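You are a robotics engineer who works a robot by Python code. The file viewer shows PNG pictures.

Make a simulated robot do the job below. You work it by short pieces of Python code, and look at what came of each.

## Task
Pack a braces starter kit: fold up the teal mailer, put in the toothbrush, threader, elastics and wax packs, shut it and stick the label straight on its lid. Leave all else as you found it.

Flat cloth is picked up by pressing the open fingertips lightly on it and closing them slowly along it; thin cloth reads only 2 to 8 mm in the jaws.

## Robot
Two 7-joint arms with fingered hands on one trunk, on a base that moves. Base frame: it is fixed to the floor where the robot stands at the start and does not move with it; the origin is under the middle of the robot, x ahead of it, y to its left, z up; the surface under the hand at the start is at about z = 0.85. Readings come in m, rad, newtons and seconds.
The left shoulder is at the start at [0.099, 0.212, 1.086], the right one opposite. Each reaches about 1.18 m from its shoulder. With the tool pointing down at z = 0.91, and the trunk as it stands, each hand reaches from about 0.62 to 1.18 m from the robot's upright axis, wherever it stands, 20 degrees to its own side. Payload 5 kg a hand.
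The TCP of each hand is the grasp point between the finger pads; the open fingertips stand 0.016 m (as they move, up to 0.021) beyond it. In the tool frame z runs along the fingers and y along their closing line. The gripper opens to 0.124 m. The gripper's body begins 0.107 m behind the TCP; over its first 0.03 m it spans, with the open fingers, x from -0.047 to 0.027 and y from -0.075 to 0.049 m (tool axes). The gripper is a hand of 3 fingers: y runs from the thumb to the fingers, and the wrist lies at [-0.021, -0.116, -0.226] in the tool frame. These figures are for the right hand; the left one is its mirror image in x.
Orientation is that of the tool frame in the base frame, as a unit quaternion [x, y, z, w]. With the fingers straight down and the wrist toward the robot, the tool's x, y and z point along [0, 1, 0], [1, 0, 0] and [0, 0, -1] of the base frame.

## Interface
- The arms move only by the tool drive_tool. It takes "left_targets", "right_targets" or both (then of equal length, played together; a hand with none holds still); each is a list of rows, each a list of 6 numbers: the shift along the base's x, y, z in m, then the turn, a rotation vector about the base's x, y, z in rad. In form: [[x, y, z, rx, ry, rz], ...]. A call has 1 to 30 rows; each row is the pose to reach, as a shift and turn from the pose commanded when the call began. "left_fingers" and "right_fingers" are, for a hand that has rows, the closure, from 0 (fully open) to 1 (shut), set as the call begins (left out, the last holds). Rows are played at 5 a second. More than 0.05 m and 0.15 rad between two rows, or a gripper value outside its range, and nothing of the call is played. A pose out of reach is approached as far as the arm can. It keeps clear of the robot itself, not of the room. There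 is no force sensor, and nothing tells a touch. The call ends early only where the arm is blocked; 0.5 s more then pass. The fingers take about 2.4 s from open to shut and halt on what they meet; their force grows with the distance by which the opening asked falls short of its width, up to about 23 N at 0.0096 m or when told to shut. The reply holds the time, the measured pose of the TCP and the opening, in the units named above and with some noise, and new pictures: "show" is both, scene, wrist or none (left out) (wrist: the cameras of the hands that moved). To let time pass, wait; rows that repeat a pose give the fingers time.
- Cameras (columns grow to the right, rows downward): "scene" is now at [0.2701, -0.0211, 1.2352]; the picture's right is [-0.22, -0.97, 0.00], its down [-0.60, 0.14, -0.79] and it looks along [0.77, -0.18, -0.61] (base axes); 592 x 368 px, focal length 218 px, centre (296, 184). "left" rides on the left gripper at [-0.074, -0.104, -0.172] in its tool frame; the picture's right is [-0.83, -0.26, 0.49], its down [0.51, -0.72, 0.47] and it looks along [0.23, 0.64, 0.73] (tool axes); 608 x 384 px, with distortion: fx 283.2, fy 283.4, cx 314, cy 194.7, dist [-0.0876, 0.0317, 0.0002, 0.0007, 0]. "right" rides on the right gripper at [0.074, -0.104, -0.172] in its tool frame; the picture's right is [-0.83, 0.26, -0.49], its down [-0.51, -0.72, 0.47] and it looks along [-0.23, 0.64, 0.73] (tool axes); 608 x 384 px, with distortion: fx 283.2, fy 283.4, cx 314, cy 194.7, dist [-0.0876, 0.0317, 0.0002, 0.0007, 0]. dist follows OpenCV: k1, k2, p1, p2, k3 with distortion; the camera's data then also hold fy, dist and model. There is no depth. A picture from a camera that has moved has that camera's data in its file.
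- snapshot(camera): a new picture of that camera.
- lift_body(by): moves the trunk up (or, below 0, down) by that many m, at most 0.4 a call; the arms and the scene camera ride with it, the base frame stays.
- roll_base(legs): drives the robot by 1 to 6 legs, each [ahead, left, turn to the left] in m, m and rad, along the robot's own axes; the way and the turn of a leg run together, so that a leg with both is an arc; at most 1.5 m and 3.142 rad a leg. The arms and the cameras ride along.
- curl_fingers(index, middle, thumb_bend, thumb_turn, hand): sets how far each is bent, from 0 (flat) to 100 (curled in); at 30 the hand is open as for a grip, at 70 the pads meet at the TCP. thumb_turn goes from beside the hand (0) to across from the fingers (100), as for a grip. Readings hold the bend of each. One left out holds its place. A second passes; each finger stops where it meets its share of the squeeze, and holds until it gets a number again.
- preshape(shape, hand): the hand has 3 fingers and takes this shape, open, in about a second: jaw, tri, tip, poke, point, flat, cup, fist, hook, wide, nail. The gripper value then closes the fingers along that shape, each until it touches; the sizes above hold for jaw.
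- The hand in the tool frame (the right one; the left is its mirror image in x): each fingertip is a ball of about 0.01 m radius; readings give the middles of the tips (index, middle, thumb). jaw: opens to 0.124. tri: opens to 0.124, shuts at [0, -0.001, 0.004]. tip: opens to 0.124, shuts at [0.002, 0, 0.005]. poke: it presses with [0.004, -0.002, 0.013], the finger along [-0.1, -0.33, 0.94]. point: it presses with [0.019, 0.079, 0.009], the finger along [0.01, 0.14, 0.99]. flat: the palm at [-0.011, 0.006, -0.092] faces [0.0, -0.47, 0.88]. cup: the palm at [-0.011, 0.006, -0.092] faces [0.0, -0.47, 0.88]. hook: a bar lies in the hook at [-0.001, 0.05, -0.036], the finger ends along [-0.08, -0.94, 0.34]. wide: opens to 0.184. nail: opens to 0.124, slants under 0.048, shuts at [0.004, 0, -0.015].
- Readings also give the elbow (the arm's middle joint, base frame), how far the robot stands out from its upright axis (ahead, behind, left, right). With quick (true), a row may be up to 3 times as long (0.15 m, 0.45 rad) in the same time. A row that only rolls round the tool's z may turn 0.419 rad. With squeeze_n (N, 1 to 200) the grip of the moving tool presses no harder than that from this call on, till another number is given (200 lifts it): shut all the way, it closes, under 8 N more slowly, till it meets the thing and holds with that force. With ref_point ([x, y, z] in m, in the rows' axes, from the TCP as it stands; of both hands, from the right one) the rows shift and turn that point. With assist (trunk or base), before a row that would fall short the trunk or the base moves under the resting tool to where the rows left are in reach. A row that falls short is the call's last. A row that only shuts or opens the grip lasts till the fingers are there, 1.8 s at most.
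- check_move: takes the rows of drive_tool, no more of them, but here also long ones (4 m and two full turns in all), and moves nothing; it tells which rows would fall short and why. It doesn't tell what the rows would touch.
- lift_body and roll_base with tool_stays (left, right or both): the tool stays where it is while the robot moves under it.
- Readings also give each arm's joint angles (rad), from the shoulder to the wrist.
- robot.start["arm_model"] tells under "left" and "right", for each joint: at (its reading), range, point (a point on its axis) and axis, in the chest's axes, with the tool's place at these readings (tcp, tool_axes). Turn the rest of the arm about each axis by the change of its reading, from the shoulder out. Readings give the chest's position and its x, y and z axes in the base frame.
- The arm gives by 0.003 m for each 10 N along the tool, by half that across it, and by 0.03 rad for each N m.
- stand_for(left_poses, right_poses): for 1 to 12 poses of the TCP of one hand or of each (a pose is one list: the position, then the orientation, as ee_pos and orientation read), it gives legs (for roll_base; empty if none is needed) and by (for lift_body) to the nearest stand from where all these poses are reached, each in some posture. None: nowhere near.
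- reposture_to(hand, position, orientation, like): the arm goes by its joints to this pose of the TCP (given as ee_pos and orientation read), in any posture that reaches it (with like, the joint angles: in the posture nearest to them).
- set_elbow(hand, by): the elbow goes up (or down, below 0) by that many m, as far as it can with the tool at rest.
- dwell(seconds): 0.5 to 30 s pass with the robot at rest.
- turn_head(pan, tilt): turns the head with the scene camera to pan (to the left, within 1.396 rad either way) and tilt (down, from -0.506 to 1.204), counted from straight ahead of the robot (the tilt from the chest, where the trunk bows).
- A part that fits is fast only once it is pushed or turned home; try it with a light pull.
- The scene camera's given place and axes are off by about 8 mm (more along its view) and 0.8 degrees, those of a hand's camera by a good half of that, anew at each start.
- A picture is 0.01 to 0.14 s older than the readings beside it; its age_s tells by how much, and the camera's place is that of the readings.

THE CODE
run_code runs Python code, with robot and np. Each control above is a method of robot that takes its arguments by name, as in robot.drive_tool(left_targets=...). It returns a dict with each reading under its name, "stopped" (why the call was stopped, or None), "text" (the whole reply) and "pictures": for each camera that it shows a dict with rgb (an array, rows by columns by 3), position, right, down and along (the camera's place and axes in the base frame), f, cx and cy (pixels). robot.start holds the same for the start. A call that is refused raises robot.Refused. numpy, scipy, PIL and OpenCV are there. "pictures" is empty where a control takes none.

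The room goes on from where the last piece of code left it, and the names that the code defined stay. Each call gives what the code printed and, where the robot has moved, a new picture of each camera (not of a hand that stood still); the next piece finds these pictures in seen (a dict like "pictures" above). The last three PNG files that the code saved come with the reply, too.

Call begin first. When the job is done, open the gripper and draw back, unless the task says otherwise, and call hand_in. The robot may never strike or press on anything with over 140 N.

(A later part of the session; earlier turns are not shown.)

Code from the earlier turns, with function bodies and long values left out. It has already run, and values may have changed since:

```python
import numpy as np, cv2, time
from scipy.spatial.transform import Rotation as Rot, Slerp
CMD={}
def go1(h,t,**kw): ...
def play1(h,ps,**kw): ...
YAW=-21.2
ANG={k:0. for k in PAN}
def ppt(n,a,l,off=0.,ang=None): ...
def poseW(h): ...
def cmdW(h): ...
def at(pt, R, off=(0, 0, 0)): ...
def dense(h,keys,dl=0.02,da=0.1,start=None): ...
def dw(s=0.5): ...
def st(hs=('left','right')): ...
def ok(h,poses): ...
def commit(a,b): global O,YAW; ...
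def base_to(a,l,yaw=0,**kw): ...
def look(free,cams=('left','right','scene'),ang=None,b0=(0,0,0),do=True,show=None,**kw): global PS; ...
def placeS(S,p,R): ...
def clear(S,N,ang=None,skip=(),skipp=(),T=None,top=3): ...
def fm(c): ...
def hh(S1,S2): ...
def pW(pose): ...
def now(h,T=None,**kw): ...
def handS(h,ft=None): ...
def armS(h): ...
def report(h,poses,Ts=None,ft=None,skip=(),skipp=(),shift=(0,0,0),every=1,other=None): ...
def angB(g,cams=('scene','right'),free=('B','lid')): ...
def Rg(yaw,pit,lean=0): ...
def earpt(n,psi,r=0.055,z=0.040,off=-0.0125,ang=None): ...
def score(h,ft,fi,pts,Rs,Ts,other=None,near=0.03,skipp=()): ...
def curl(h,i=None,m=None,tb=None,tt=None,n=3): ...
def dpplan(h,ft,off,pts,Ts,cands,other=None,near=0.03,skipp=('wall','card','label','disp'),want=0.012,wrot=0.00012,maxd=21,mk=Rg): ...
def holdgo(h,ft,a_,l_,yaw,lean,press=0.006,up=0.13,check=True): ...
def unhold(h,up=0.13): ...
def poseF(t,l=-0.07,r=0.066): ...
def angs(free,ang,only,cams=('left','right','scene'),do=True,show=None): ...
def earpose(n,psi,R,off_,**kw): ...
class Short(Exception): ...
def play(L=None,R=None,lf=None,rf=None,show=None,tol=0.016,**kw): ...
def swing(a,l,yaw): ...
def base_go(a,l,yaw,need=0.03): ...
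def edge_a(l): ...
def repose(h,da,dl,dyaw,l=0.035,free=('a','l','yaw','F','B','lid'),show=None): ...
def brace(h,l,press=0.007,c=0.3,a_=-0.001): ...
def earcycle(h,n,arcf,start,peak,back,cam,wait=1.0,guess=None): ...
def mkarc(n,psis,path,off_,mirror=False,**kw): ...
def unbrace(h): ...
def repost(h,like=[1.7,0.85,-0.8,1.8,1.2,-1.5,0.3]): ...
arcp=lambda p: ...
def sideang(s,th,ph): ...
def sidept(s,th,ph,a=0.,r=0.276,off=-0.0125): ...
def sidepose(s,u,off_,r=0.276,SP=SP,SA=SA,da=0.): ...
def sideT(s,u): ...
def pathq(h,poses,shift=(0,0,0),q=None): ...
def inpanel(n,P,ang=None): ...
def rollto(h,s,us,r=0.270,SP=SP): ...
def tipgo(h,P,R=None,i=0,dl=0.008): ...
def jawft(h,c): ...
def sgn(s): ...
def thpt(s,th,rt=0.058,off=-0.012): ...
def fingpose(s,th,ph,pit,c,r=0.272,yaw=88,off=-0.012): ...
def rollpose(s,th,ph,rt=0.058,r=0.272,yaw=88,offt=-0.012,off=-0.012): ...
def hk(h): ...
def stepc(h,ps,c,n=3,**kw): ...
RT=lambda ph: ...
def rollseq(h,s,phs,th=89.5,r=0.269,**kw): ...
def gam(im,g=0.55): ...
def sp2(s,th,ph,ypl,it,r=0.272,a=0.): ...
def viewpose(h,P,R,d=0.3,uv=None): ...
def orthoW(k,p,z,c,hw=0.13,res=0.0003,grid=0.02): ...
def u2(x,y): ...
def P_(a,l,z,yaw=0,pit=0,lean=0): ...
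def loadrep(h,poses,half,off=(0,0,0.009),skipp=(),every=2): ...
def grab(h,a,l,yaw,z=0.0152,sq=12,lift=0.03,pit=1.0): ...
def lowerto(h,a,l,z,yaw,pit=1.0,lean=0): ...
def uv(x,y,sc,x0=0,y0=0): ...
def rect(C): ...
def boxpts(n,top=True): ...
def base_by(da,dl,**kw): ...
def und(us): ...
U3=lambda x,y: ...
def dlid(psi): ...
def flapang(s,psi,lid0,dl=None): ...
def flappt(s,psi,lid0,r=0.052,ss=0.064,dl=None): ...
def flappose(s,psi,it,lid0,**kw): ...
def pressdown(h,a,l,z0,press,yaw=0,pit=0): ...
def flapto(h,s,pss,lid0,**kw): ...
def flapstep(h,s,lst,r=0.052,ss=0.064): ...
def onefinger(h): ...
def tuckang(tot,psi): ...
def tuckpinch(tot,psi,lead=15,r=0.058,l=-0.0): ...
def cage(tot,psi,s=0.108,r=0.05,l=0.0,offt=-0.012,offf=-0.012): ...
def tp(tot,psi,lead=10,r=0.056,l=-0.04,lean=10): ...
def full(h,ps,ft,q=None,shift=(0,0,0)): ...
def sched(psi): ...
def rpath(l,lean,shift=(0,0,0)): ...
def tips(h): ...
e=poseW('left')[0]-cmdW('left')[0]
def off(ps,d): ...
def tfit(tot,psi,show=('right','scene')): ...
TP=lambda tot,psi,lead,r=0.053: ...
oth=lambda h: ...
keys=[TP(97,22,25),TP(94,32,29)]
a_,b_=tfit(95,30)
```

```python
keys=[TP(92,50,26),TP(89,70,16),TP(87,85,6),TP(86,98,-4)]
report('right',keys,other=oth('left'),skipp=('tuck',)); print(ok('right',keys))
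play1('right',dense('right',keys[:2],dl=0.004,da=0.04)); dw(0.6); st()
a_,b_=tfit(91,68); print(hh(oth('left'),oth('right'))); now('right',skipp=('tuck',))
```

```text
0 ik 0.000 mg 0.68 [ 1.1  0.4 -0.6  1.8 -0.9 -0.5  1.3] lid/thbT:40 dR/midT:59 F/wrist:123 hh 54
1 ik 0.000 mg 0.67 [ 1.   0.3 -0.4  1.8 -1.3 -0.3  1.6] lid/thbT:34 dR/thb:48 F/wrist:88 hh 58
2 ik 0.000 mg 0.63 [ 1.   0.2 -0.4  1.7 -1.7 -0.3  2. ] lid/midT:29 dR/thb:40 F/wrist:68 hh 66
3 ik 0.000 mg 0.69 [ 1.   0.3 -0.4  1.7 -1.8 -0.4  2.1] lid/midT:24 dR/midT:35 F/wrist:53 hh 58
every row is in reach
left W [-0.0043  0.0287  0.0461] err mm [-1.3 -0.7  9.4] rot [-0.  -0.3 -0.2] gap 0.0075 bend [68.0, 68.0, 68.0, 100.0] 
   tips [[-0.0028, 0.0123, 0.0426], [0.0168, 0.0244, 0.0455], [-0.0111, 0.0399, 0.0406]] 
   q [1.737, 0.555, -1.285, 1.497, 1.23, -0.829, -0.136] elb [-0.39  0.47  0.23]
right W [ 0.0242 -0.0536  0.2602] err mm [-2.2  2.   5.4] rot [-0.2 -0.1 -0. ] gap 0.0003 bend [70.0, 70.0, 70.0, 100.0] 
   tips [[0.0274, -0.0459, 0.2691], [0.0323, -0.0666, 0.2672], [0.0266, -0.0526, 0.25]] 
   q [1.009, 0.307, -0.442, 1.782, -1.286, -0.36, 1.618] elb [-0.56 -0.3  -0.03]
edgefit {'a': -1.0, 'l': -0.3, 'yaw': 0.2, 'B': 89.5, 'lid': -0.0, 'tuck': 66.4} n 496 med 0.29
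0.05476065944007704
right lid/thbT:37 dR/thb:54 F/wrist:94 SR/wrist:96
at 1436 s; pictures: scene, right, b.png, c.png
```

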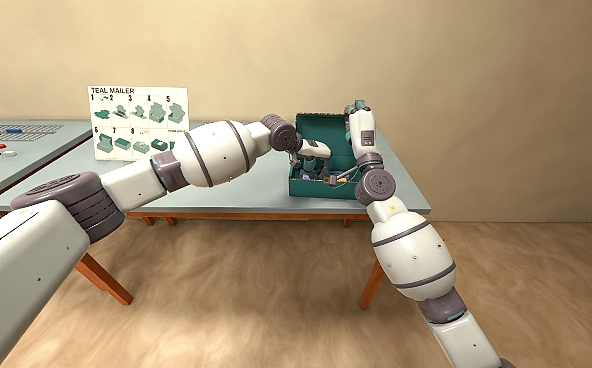

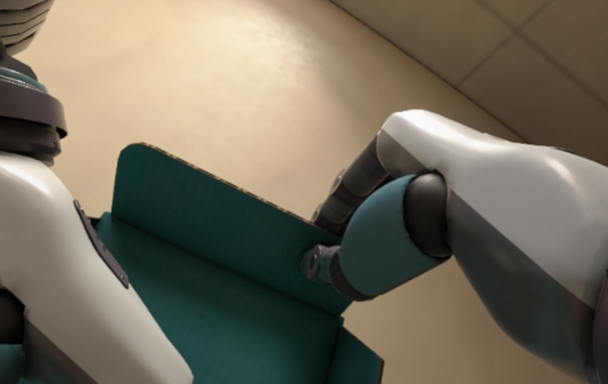

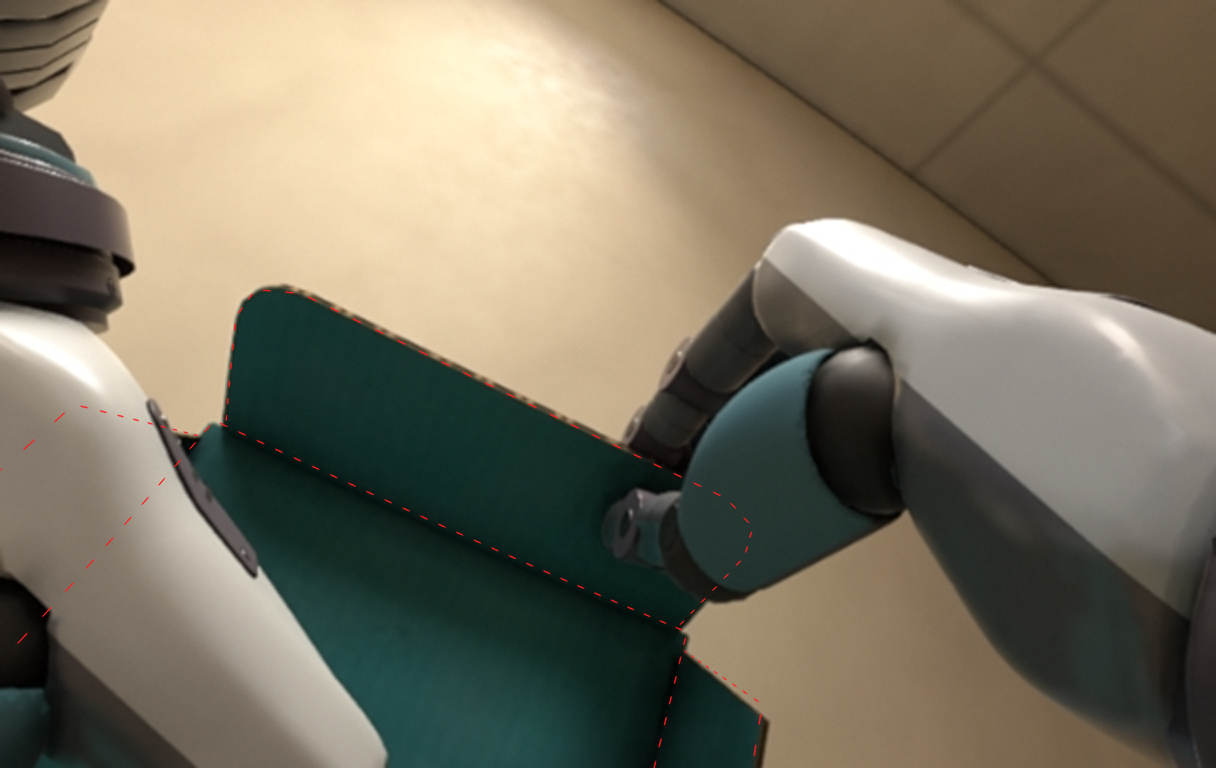

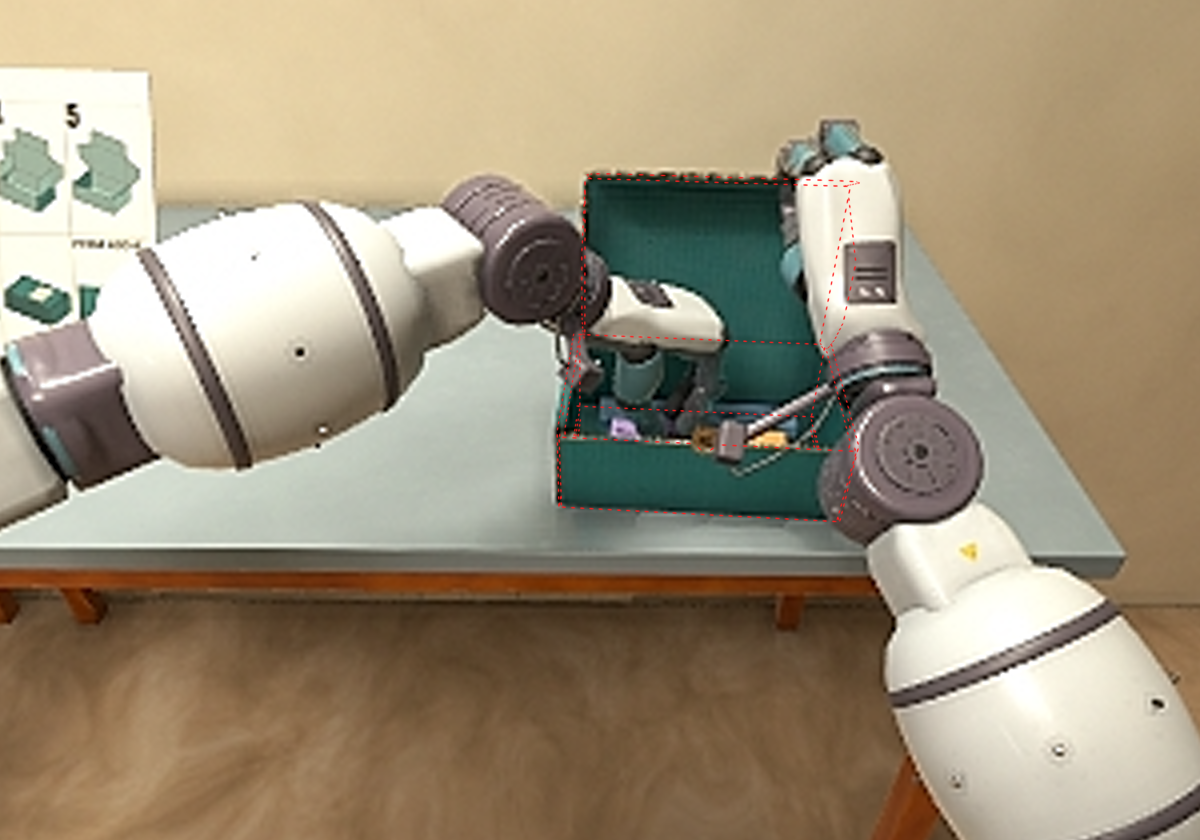

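```python
keys=[TP(88,86,3),TP(87,103,-11)]
play1('right',dense('right',keys,dl=0.003,da=0.03)); dw(0.6); st()
a_,b_=tfit(88,98); print(hh(oth('left'),oth('right'))); now('right',skipp=('tuck',))
```

```text
left W [-0.0042  0.029   0.0457] err mm [-1.1 -0.4  9. ] rot [ 0.1 -0.2 -0.2] gap 0.009 bend [68.0, 68.0, 67.0, 100.0] 
   tips [[-0.0026, 0.0126, 0.0422], [0.0169, 0.0246, 0.045], [-0.0109, 0.0404, 0.0409]] 
   q [1.735, 0.555, -1.285, 1.497, 1.23, -0.829, -0.136] elb [-0.39  0.48  0.23]
right W [ 0.0265 -0.0556  0.2301] err mm [-2.5 -0.   4. ] rot [-0.2 -0.5  0.1] gap 0.0004 bend [71.0, 71.0, 70.0, 100.0] 
   tips [[0.0287, -0.049, 0.2362], [0.0329, -0.0693, 0.2372], [0.0294, -0.0554, 0.2194]] 
   q [1.0, 0.332, -0.494, 1.702, -1.723, -0.421, 2.063] elb [-0.56 -0.31 -0.03]
edgefit {'a': -1.1, 'l': -0.4, 'yaw': 0.2, 'B': 91.7, 'lid': -7.2, 'tuck': 101.5} n 420 med 0.29
0.05536192671544689
right lid/midT:29 dR/midT:34 F/wrist:57 eFR/wrist:60
at 1439 s; pictures: scene, right, b.png, c.png
```

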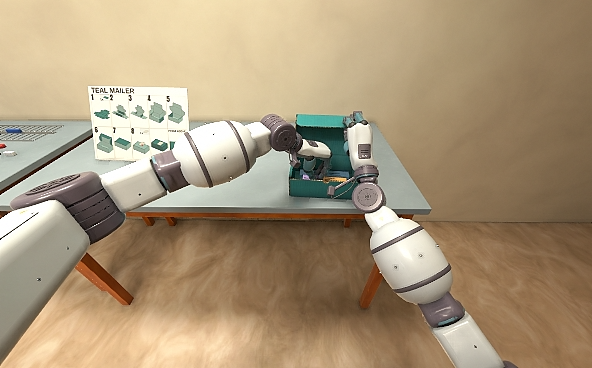

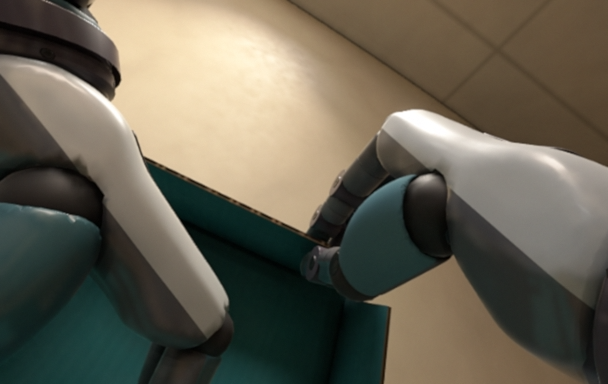

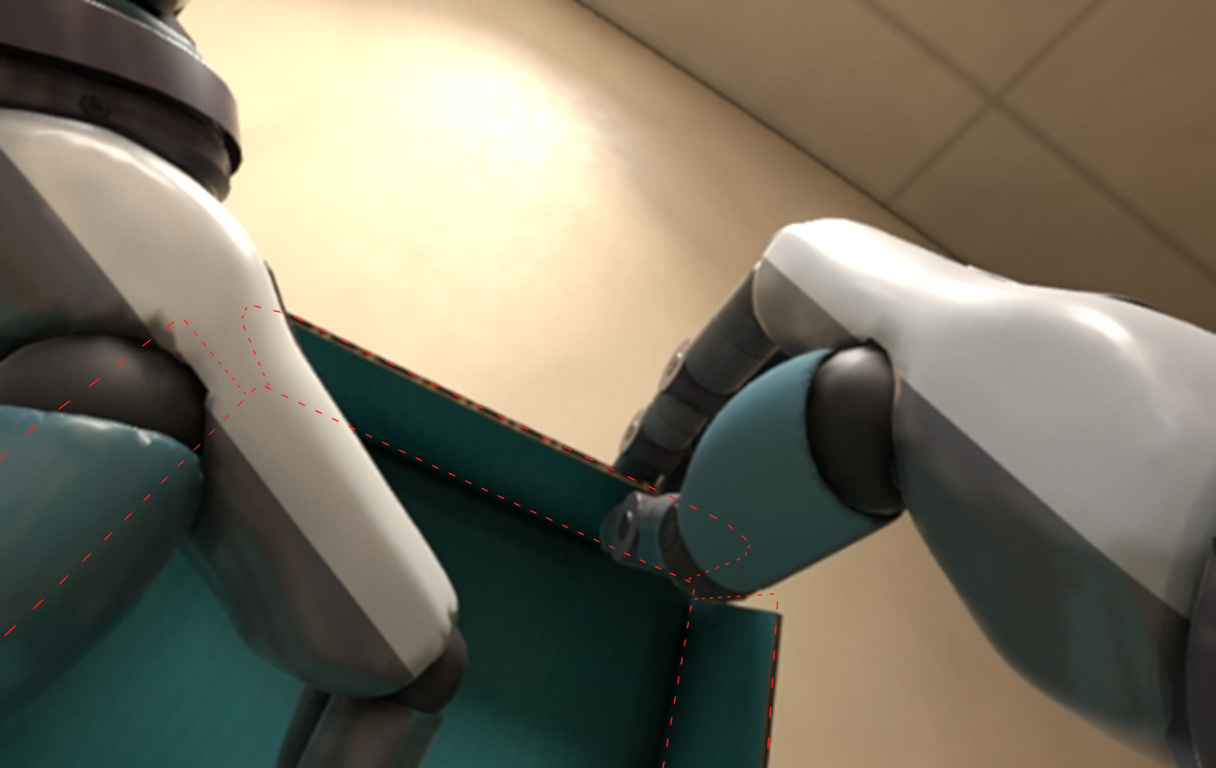

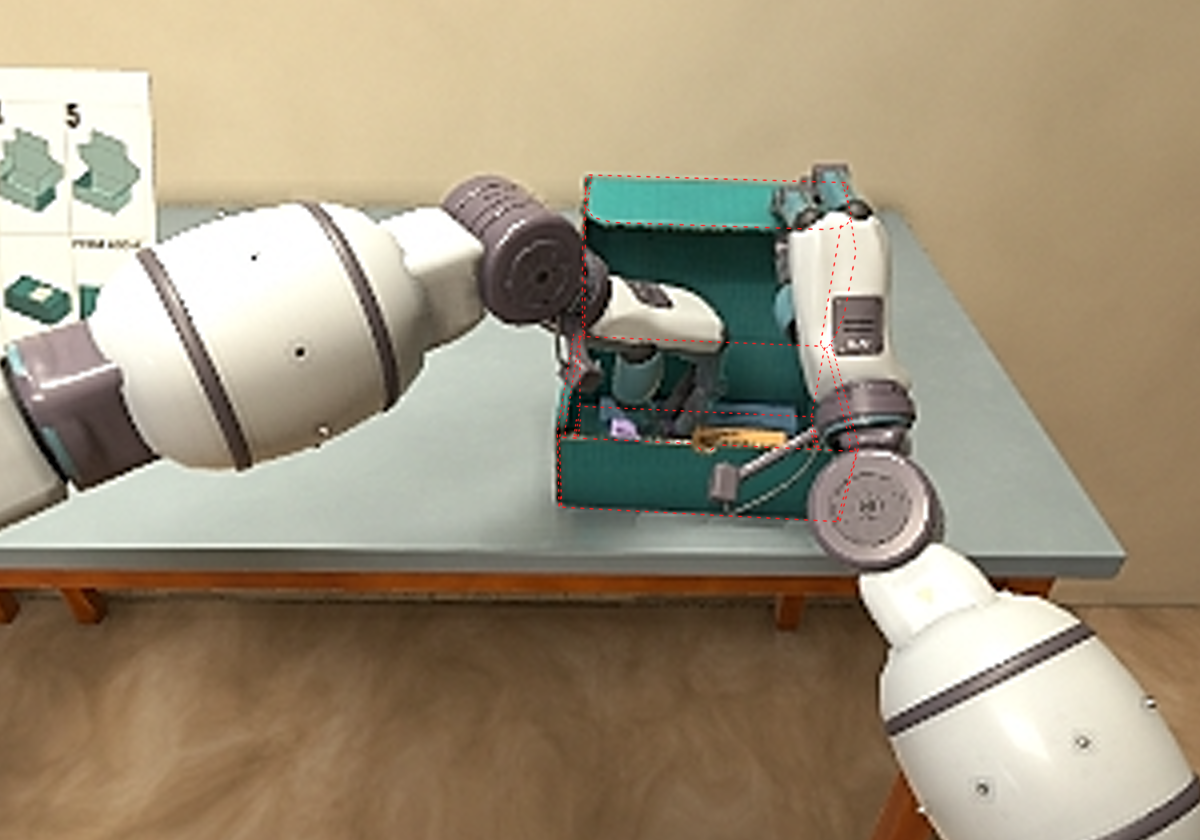

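```python
play1('right',dense('right',[TP(89,86,0),TP(92,64,8)],dl=0.005,da=0.05)); dw(0.5)
play1('right',[CMD['right']]*4,rf=0.68); dw(0.5)
play1('right',dense('right',[TP(92,63,6,r=0.115)],dl=0.012,da=0.05)); dw(0.5); st(['right'])
a_,b_=tfit(92,63)
```

```text
right W [-0.0364 -0.0564  0.2859] err mm [-0.4 -0.8  0.6] rot [-0.1 -0.1 -0.2] gap 0.0378 bend [57.0, 57.0, 57.0, 100.0] 
   tips [[-0.0236, -0.0475, 0.3123], [-0.0196, -0.0703, 0.3109], [-0.0436, -0.0558, 0.2563]] 
   q [1.107, 0.52, -0.597, 2.056, -0.525, -0.744, 1.114] elb [-0.54 -0.39  0.03]
edgefit {'a': -1.2, 'l': -0.6, 'yaw': 0.0, 'B': 86.0, 'lid': 8.1, 'tuck': 65.1} n 570 med 0.29
at 1447 s; pictures: scene, right, b.png, c.png
```

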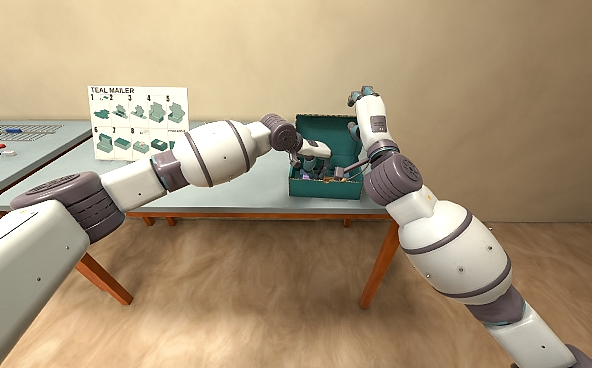

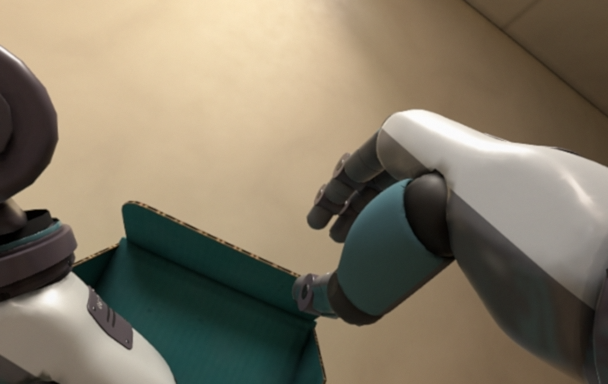

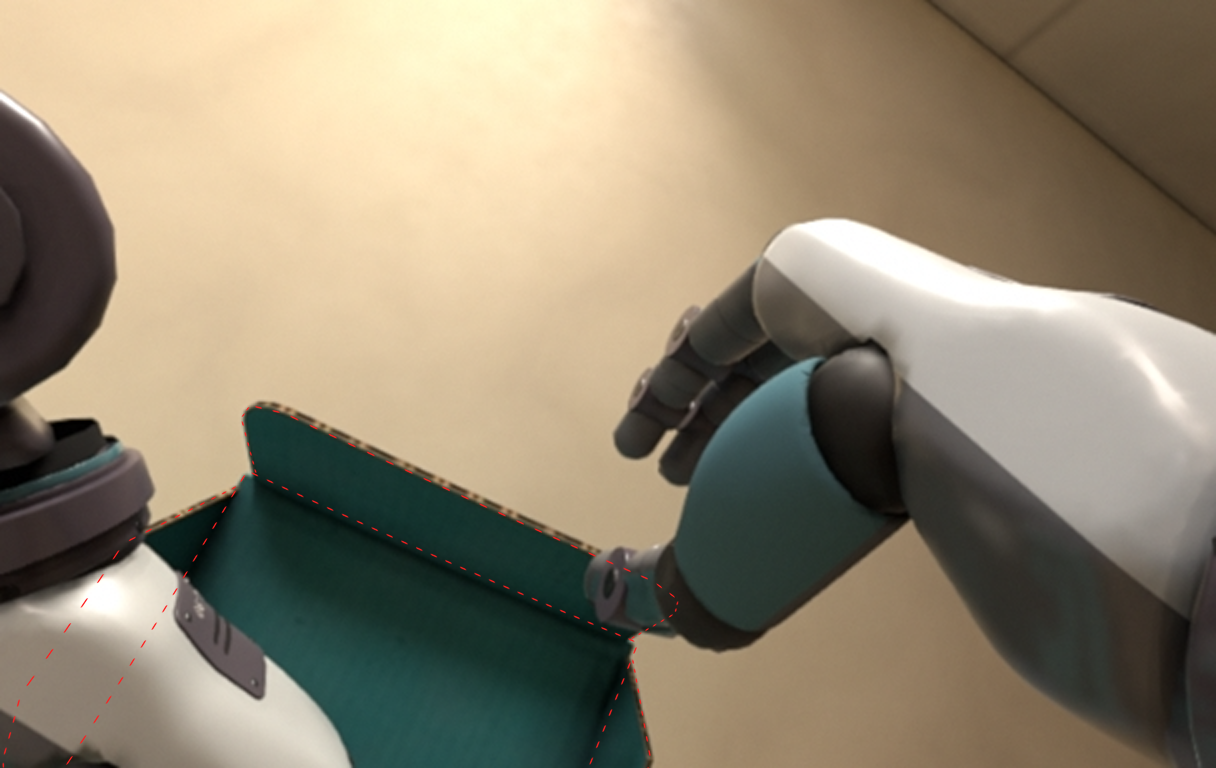

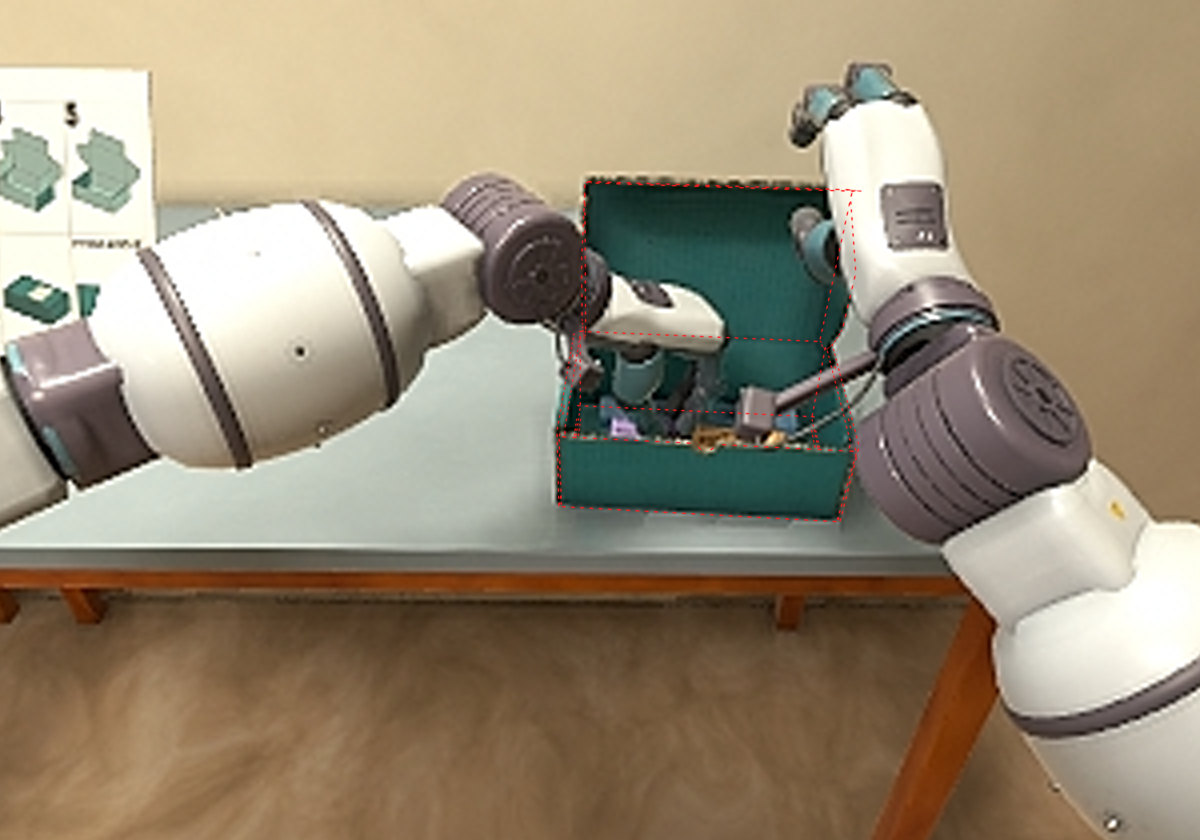

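```python
commit(dict(a_,B=88.0,lid=a_['B']+a_['lid']-88.0),b_)
kr=[P_(-0.08,-0.10,0.32,0,50,8),P_(-0.08,-0.22,0.30,15,20,0)]
report('right',dense('right',kr),every=5,other=oth('left'))
kl=[P_(-0.006,0.030,0.055,-58,9,8),P_(-0.03,0.030,0.075,-58,12,12),P_(-0.05,0.030,0.115,-58,12,12),P_(-0.09,0.06,0.14,-58,9,8),P_(-0.10,0.22,0.15,-45,3,-15)]
report('left',dense('left',kl),every=2)
print(ok('right',kr),ok('left',kl))
```

```text
O [ 0.6843 -0.215   0.85  ] YAW -15.68 {'F': 85.7, 'B': 88.0, 'lid': 6.1, 'tuck': 65.1, 'eFL': 90.0, 'eBL': 90.0, 'SL': 90.0, 'spL': 90.0, 'IL': 90.0, 'dL': 92.5, 'eFR': 90.0, 'eBR': 90.0, 'SR': 90.0, 'spR': 90.0, 'IR': 90.0, 'dR': 91.0}
0 ik 0.000 mg 0.41 [ 1.2  0.6 -0.6  2.1 -0.3 -0.9  1.1] tuck/thbT:40 dR/thbT:85 lid/midT:114 hh 115
5 ik 0.000 mg 0.35 [ 1.4  0.8 -0.6  2.2  0.4 -1.2  0.8] tuck/idxT:83 dR/thbT:127 lid/midT:145 hh 192
10 ik 0.000 mg 0.56 [ 1.6  0.9 -0.6  2.   1.  -1.3  0.5] tuck/idxT:116 dR/idxT:142 lid/idxT:158 hh 238
0 ik 0.000 mg 0.96 [ 1.7  0.6 -1.3  1.5  1.2 -0.8 -0.1] packs/thbT:10 dL/palm:17 tb/midT:28 
2 ik 0.000 mg 0.86 [ 1.7  0.6 -1.3  1.7  1.1 -0.8  0. ] F/thb:20 packs/thbT:29 spL/thb:45 
4 ik 0.000 mg 0.81 [ 1.8  0.6 -1.3  1.7  1.1 -0.9  0. ] F/thb:22 tuck/palm:47 packs/thbT:56 
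6 ik 0.000 mg 0.76 [ 1.8  0.7 -1.3  1.8  1.1 -0.9  0. ] F/thbT:24 tuck/palm:45 spL/thbT:57 
8 ik 0.000 mg 0.71 [ 1.8  0.7 -1.2  1.8  1.2 -1.   0. ] F/thbT:41 spL/thbT:56 IL/thbT:56 
10 ik 0.000 mg 0.72 [ 1.8  0.8 -1.2  1.8  1.3 -1.   0. ] F/idxT:44 SL/thbT:45 spL/thbT:46 
12 ik 0.000 mg 0.75 [ 1.8  0.8 -1.2  1.8  1.4 -1.  -0. ] dL/mid:41 SL/midT:43 spL/midT:43 
14 ik 0.000 mg 0.79 [ 1.8  0.9 -1.2  1.7  1.6 -1.  -0. ] dL/mid:54 SL/idxT:56 spL/idxT:57 
16 ik 0.000 mg 0.83 [ 1.8  0.9 -1.1  1.7  1.7 -1.1 -0. ] SL/idxT:79 spL/idxT:80 F/idxT:82 
17 ik 0.000 mg 0.85 [ 1.8  0.9 -1.1  1.7  1.7 -1.1 -0.1] SL/idxT:94 spL/idxT:95 F/idxT:96 
every row is in reach every row is in reach
at 1447 s; pictures: scene
```

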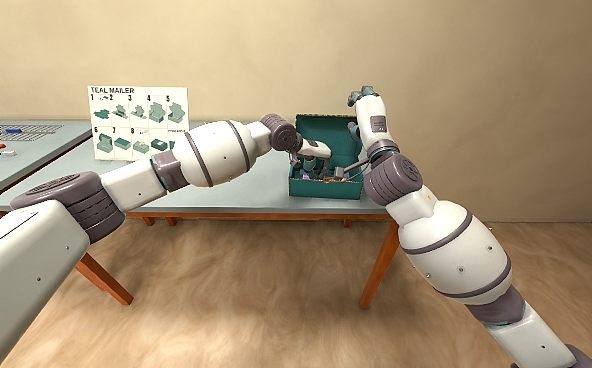

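```python
play1('right',dense('right',kr)); 
play1('left',dense('left',kl[:1],dl=0.005)); play1('left',dense('left',kl[1:],dl=0.015)); dw(0.5); st()
a_,b_=look(['a','l','yaw','B','lid','tuck','F','dL','dR'],show=('left','right','scene'),do=False,rngs=(8,5,3,2))
```

```text
left W [-0.1018  0.2214  0.1511] err mm [-1.8  1.4  1.1] rot [ 0.  -0.1 -0.1] gap 0.0076 bend [68.0, 68.0, 68.0, 100.0] 
   tips [[-0.0983, 0.2051, 0.1494], [-0.082, 0.2201, 0.143], [-0.1125, 0.2317, 0.1471]] 
   q [1.74, 0.925, -1.112, 1.672, 1.688, -1.094, -0.056] elb [-0.49  0.62  0.28]
right W [-0.0818 -0.221   0.2987] err mm [-1.8 -1.  -1.3] rot [0.2 0.1 0.1] gap 0.0379 bend [57.0, 57.0, 57.0, 100.0] 
   tips [[-0.056, -0.2055, 0.3042], [-0.0496, -0.2277, 0.3031], [-0.1084, -0.228, 0.2857]] 
   q [1.539, 0.929, -0.613, 1.962, 0.955, -1.272, 0.489] elb [-0.53 -0.54  0.23]
edgefit {'a': 2.5, 'l': 1.5, 'yaw': -0.1, 'B': 87.7, 'lid': 5.3, 'tuck': 65.1, 'F': 86.6, 'dL': 93.8, 'dR': 89.0} n 1094 med 0.41
at 1456 s; pictures: scene, right, left, a.png, b.png, c.png
```

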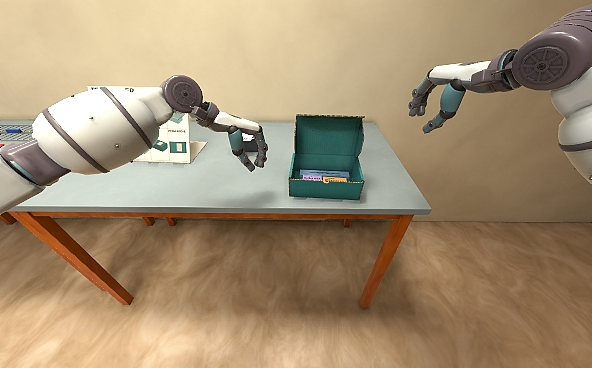

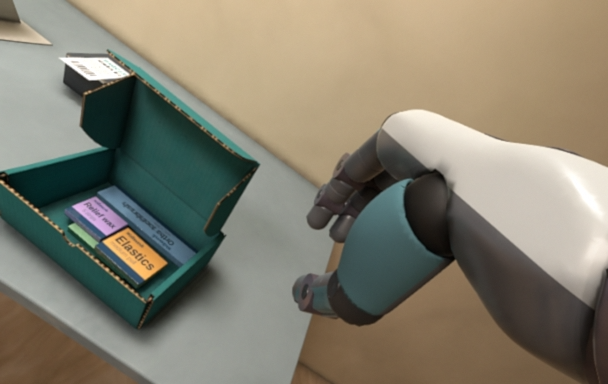

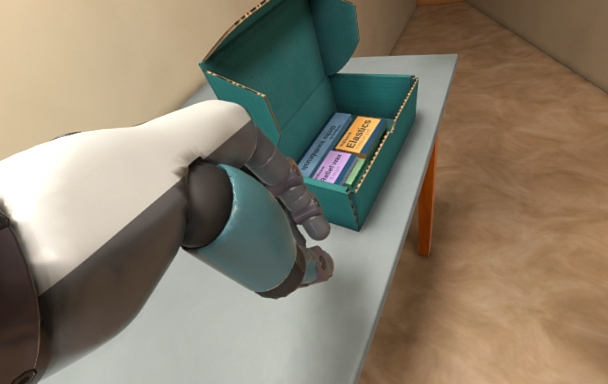

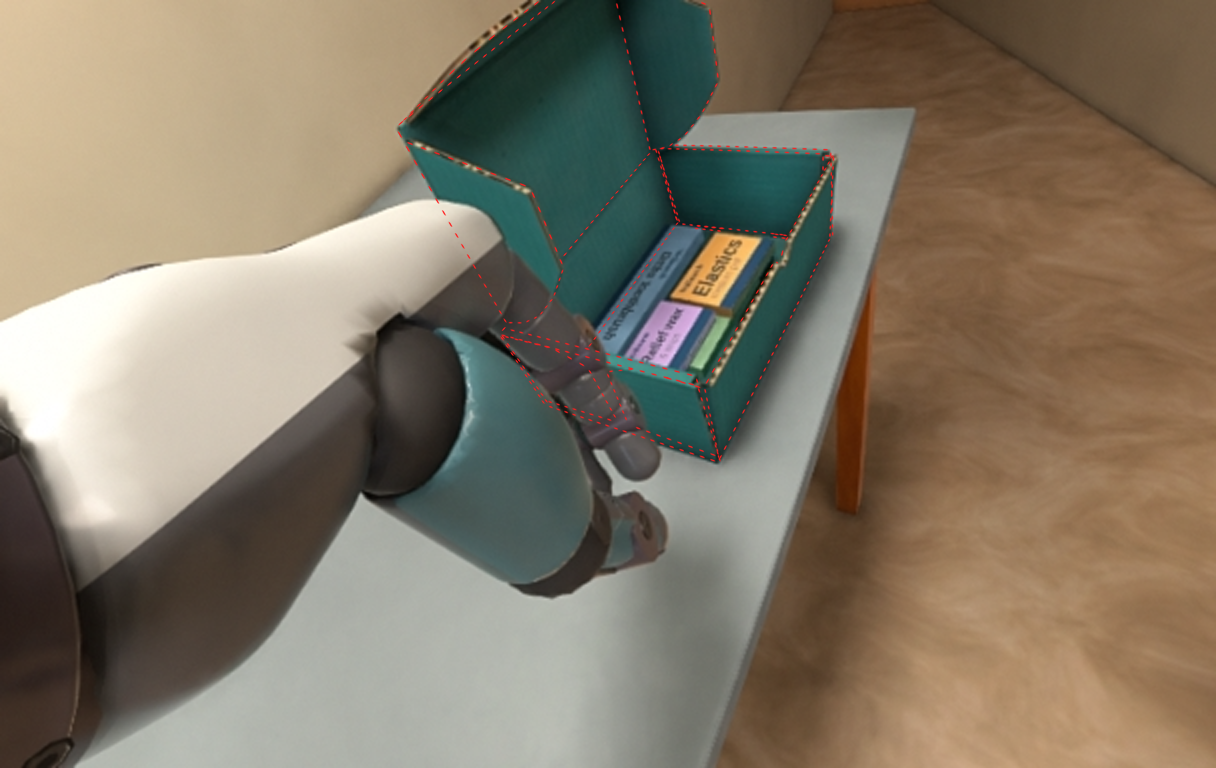

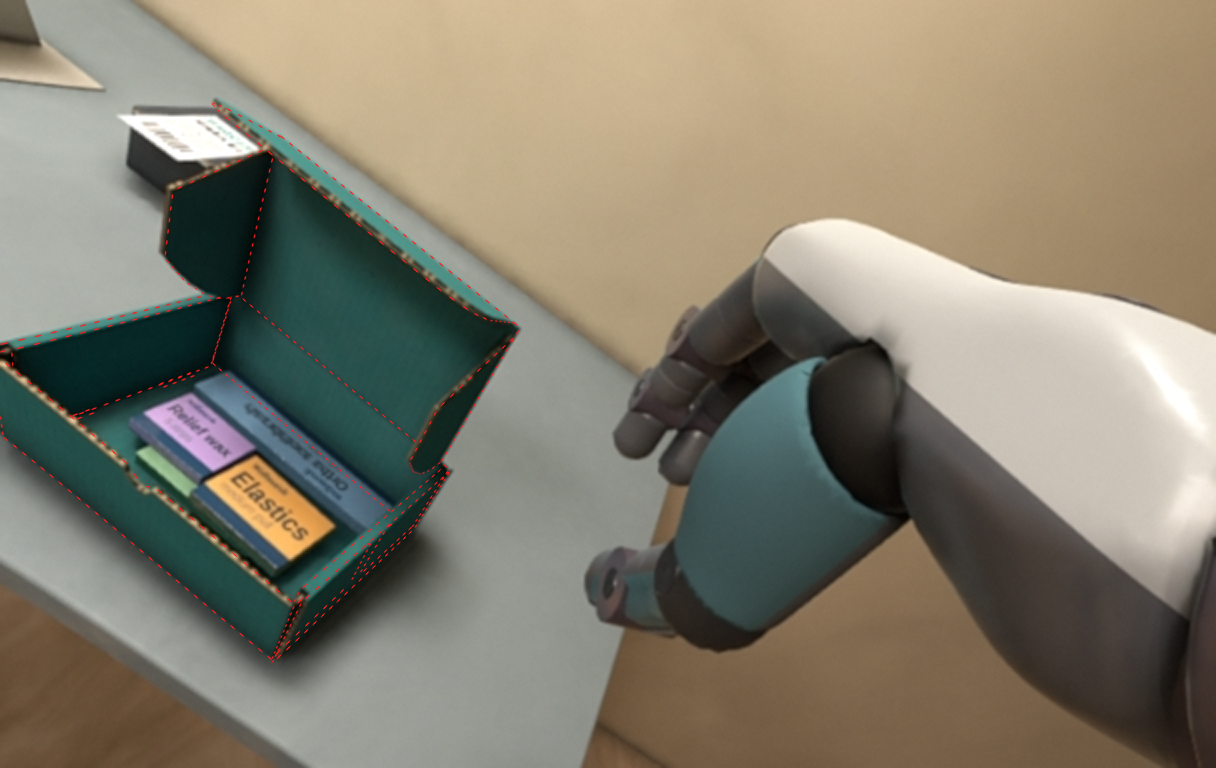

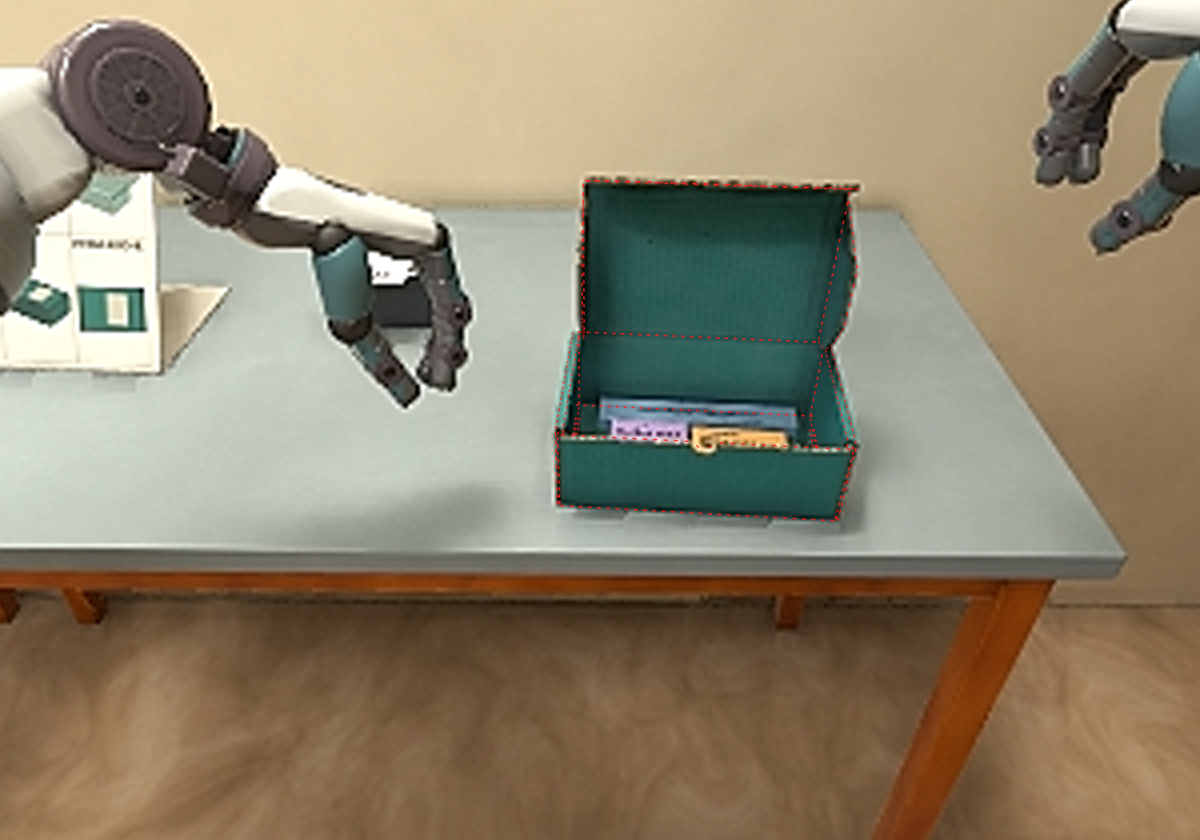

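```python
commit(dict(a_,dR=90),(b_[0]*0.6,b_[1]*0.6,b_[2]))
for tot,psi in [(140,75),(144,78),(146,90),(147,100),(147,107),(158,107)]:
    ps_,c_,pit_=cage(tot,psi,s=0.108,r=0.042,l=-0.02); an=dict(ANG,**tuckang(tot,psi))
    SS,NN,q,e,mg=full('right',ps_,jawft('right',c_),None,(0.06,0,0))
    print(tot,psi,'c %.2f pit %.0f'%(c_,pit_),pW(ps_)[0].round(3),'tip',ppt('tuck',0.387,0,-0.0015,an).round(4),'F top in',ppt('F',-0.158,0.05,0.0015).round(4),q.round(1),fm(clear(SS,NN,an,top=4)))
ps_,c_,pit_=cage(147,100,s=0.108,r=0.042,l=-0.02); SR_=full('right',ps_,jawft('right',c_),None,(0.06,0,0))[0]
for sh in (0.0,0.07):
  for yaw,pit,lean,c_ in [(-90,0,0,0.4),(-90,20,0,0.6),(-80,20,0,0.6),(-70,30,0,0.94),(-60,30,0,0.94),(-45,30,-20,0.94),(-90,35,0,0.94),(-75,40,0,0.94),(-30,10,-45,0.94)]:
    R=Rg(yaw,pit,lean); ft=jawft('left',c_); o=R.apply(ft); i=np.argmin(o[:,0])
    ps_=at(np.array([0.0795+0.0015+0.0105,0.0,0.055]),R,ft[i])
    SS,NN,q,e,mg=full('left',ps_,ft,None,(sh,0,0))
    print(sh,(yaw,pit,lean,c_),i,'ik %.3f mg %.2f'%(e,mg),q.round(1),fm(clear(SS,NN,dict(ANG,**tuckang(140,75)),top=5)),'hh %.0f'%(1000*hh(SS,SR_)))
```

```text
O [ 0.686  -0.2145  0.85  ] YAW -15.75 {'F': 86.6, 'B': 87.7, 'lid': 5.3, 'tuck': 65.1, 'eFL': 90.0, 'eBL': 90.0, 'SL': 90.0, 'spL': 90.0, 'IL': 90.0, 'dL': 93.8, 'eFR': 90.0, 'eBR': 90.0, 'SR': 90.0, 'spR': 90.0, 'IR': 90.0, 'dR': 90.0}
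140 75 c 0.50 pit -3 [-0.036 -0.02   0.169] tip [-0.1003  0.      0.1386] F top in [-0.0793  0.05    0.0834] [ 1.7  0.6 -1.1  1.8  0.8 -1.7  1. ] lid/midT:-1 tuck/thbT:0 dR/midT:63 F/thbT:72
144 78 c 0.51 pit 3 [-0.042 -0.02   0.16 ] tip [-0.1011  0.      0.1228] F top in [-0.0793  0.05    0.0834] [ 1.7  0.6 -1.   1.9  0.7 -1.7  1. ] lid/midT:-1 tuck/thbT:0 F/thbT:59 dR/midT:63
146 90 c 0.54 pit 10 [-0.042 -0.02   0.152] tip [-0.0902  0.      0.1059] F top in [-0.0793  0.05    0.0834] [ 1.6  0.6 -1.   2.   0.5 -1.6  1. ] lid/midT:-1 tuck/thbT:0 F/thbT:46 dR/midT:63
147 100 c 0.57 pit 16 [-0.041 -0.02   0.147] tip [-0.0788  0.      0.0964] F top in [-0.0793  0.05    0.0834] [ 1.5  0.6 -1.   2.   0.4 -1.6  1.1] lid/midT:-1 tuck/thbT:0 F/thbT:38 dR/midT:63
147 107 c 0.60 pit 20 [-0.039 -0.02   0.145] tip [-0.07    0.      0.0931] F top in [-0.0793  0.05    0.0834] [ 1.5  0.6 -1.   2.1  0.3 -1.5  1.1] lid/midT:-1 tuck/thbT:0 F/thbT:36 dR/midT:63
158 107 c 0.60 pit 31 [-0.048 -0.02   0.122] tip [-0.0689  0.      0.0644] F top in [-0.0793  0.05    0.0834] [ 1.4  0.6 -1.   2.1  0.  -1.4  1.1] lid/midT:-1 tuck/thbT:0 F/thbT:6 packs/thbT:63
0.0 (-90, 0, 0, 0.4) 0 ik 0.006 mg 0.28 [ 1.9  0.  -1.   0.3  1.6 -1.4 -1.4] B/idx:0 lid/idx:0 dL/thb:12 eBL/thb:17 spL/thb:18 hh 62
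0.0 (-90, 20, 0, 0.6) 0 ik 0.011 mg 0.27 [ 1.8  0.1 -0.8  0.3  1.8 -1.4 -1.5] B/idx:-0 lid/idx:1 dL/thb:7 eBL/thb:12 spL/thb:13 hh 81
0.0 (-80, 20, 0, 0.6) 2 ik 0.000 mg 0.51 [ 1.7  0.1 -0.8  0.6  1.7 -1.2 -1.2] B/thb:-5 lid/thb:-5 dL/cam:13 tuck/cam:16 dR/idx:34 hh 58
0.0 (-70, 30, 0, 0.94) 2 ik 0.000 mg 0.64 [ 1.6  0.2 -0.7  0.9  1.7 -1.  -1.1] lid/thb:-12 B/thb:-11 dL/cam:5 tuck/cam:11 base/thbT:44 hh 57
0.0 (-60, 30, 0, 0.94) 2 ik 0.000 mg 0.70 [ 1.5  0.3 -0.8  1.1  1.6 -0.8 -0.8] lid/thb:-15 tuck/cam:-15 B/thb:-13 dL/cam:-10 base/thbT:44 hh 51
0.0 (-45, 30, -20, 0.94) 2 ik 0.000 mg 0.66 [ 1.5  0.3 -0.7  1.   1.6 -0.9 -0.6] lid/thb:-14 B/thb:-13 dL/cam:-6 tuck/cam:-5 spL/palm:33 hh 82
0.0 (-90, 35, 0, 0.94) 0 ik 0.020 mg 0.11 [ 1.8  0.  -0.7  0.1  2.  -1.4 -1.7] B/idx:-0 lid/idx:0 dL/thb:15 spL/thb:19 IL/thb:19 hh 83
0.0 (-75, 40, 0, 0.94) 0 ik 0.000 mg 0.61 [ 1.5  0.2 -0.6  0.7  1.9 -1.1 -1.4] lid/thb:-18 B/thb:-17 dL/thb:-7 spL/thb:3 IL/thb:3 hh 78
0.0 (-30, 10, -45, 0.94) 2 ik 0.000 mg 0.57 [ 1.6  0.2 -0.7  0.7  1.6 -1.1 -0.3] B/thb:-3 lid/thb:-3 SL/palm:27 dL/palm:28 spL/palm:29 hh 100
0.07 (-90, 0, 0, 0.4) 0 ik 0.000 mg 0.58 [ 1.7  0.3 -1.   0.9  1.5 -1.4 -1.1] B/idx:0 lid/idx:0 dL/thb:12 eBL/thb:17 spL/thb:18 hh 74
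0.07 (-90, 20, 0, 0.6) 0 ik 0.000 mg 0.67 [ 1.6  0.3 -0.8  0.9  1.8 -1.3 -1.2] B/idx:-0 lid/idx:1 dL/thb:7 eBL/thb:12 spL/thb:13 hh 81
0.07 (-80, 20, 0, 0.6) 2 ik 0.000 mg 0.68 [ 1.6  0.3 -0.8  1.1  1.6 -1.1 -0.9] B/thb:-5 lid/thb:-5 dL/cam:13 tuck/cam:16 dR/idx:34 hh 58
0.07 (-70, 30, 0, 0.94) 2 ik 0.000 mg 0.77 [ 1.5  0.4 -0.8  1.2  1.6 -0.9 -0.9] lid/thb:-12 B/thb:-11 dL/cam:5 tuck/cam:11 base/thbT:44 hh 57
0.07 (-60, 30, 0, 0.94) 2 ik 0.000 mg 0.83 [ 1.4  0.4 -0.8  1.4  1.5 -0.8 -0.6] lid/thb:-15 tuck/cam:-15 B/thb:-13 dL/cam:-10 base/thbT:44 hh 51
0.07 (-45, 30, -20, 0.94) 2 ik 0.000 mg 0.79 [ 1.4  0.4 -0.7  1.3  1.5 -0.8 -0.4] lid/thb:-14 B/thb:-13 dL/cam:-6 tuck/cam:-5 spL/palm:33 hh 82
0.07 (-90, 35, 0, 0.94) 0 ik 0.000 mg 0.65 [ 1.6  0.2 -0.7  0.8  1.9 -1.3 -1.4] B/idx:-0 lid/idx:0 dL/thb:15 spL/thb:19 IL/thb:19 hh 83
0.07 (-75, 40, 0, 0.94) 0 ik 0.000 mg 0.75 [ 1.4  0.3 -0.6  1.1  1.9 -1.  -1.2] lid/thb:-18 B/thb:-17 dL/thb:-7 spL/thb:3 IL/thb:3 hh 78
0.07 (-30, 10, -45, 0.94) 2 ik 0.000 mg 0.72 [ 1.5  0.3 -0.7  1.1  1.6 -1.  -0. ] B/thb:-3 lid/thb:-3 SL/palm:27 dL/palm:28 spL/palm:29 hh 100
at 1456 s; pictures: none, as the robot has not moved
```

```python
base_to(-0.805,0.03,0); st(); now('left'); now('right')
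play1('left',[CMD['left']]*4,lf=0.4); play1('right',[CMD['right']]*2,rf=0.5); dw(0.5)
a_,b_=look(['a','l','yaw','B','lid','tuck','F','dL','dR'],show=('left','right'),do=False,rngs=(8,5,3,2))
```

```text
base [-0.8089  0.0316  0.    ] -0.5259686106214936
left W [-0.0311  0.2097  0.1507] err mm [0.  0.  0.1] rot [ 0. -0. -0.] gap 0.0076 bend [68.0, 68.0, 68.0, 100.0] 
   tips [[-0.0275, 0.1933, 0.149], [-0.0113, 0.2084, 0.1426], [-0.0407, 0.2178, 0.1459]] 
   q [1.74, 0.923, -1.112, 1.67, 1.689, -1.094, -0.056] elb [-0.42  0.6   0.27]
right W [-0.0086 -0.2317  0.2979] err mm [0. 0. 0.] rot [0. 0. 0.] gap 0.0379 bend [57.0, 57.0, 57.0, 100.0] 
   tips [[0.0172, -0.2161, 0.3034], [0.0236, -0.2383, 0.3024], [-0.0352, -0.2387, 0.2849]] 
   q [1.538, 0.93, -0.613, 1.963, 0.951, -1.269, 0.49] elb [-0.46 -0.55  0.23]
left dL/idx:69 tuck/idx:83 SL/idxT:85 spL/idxT:85
right tuck/idxT:109 lid/idxT:125 dR/idxT:128 SR/thbT:220
edgefit {'a': 3.6, 'l': 0.1, 'yaw': 0.1, 'B': 90.2, 'lid': 2.4, 'tuck': 65.2, 'F': 82.2, 'dL': 93.1, 'dR': 89.3} n 1099 med 0.35
at 1465 s; pictures: scene, right, left, a.png, b.png
```

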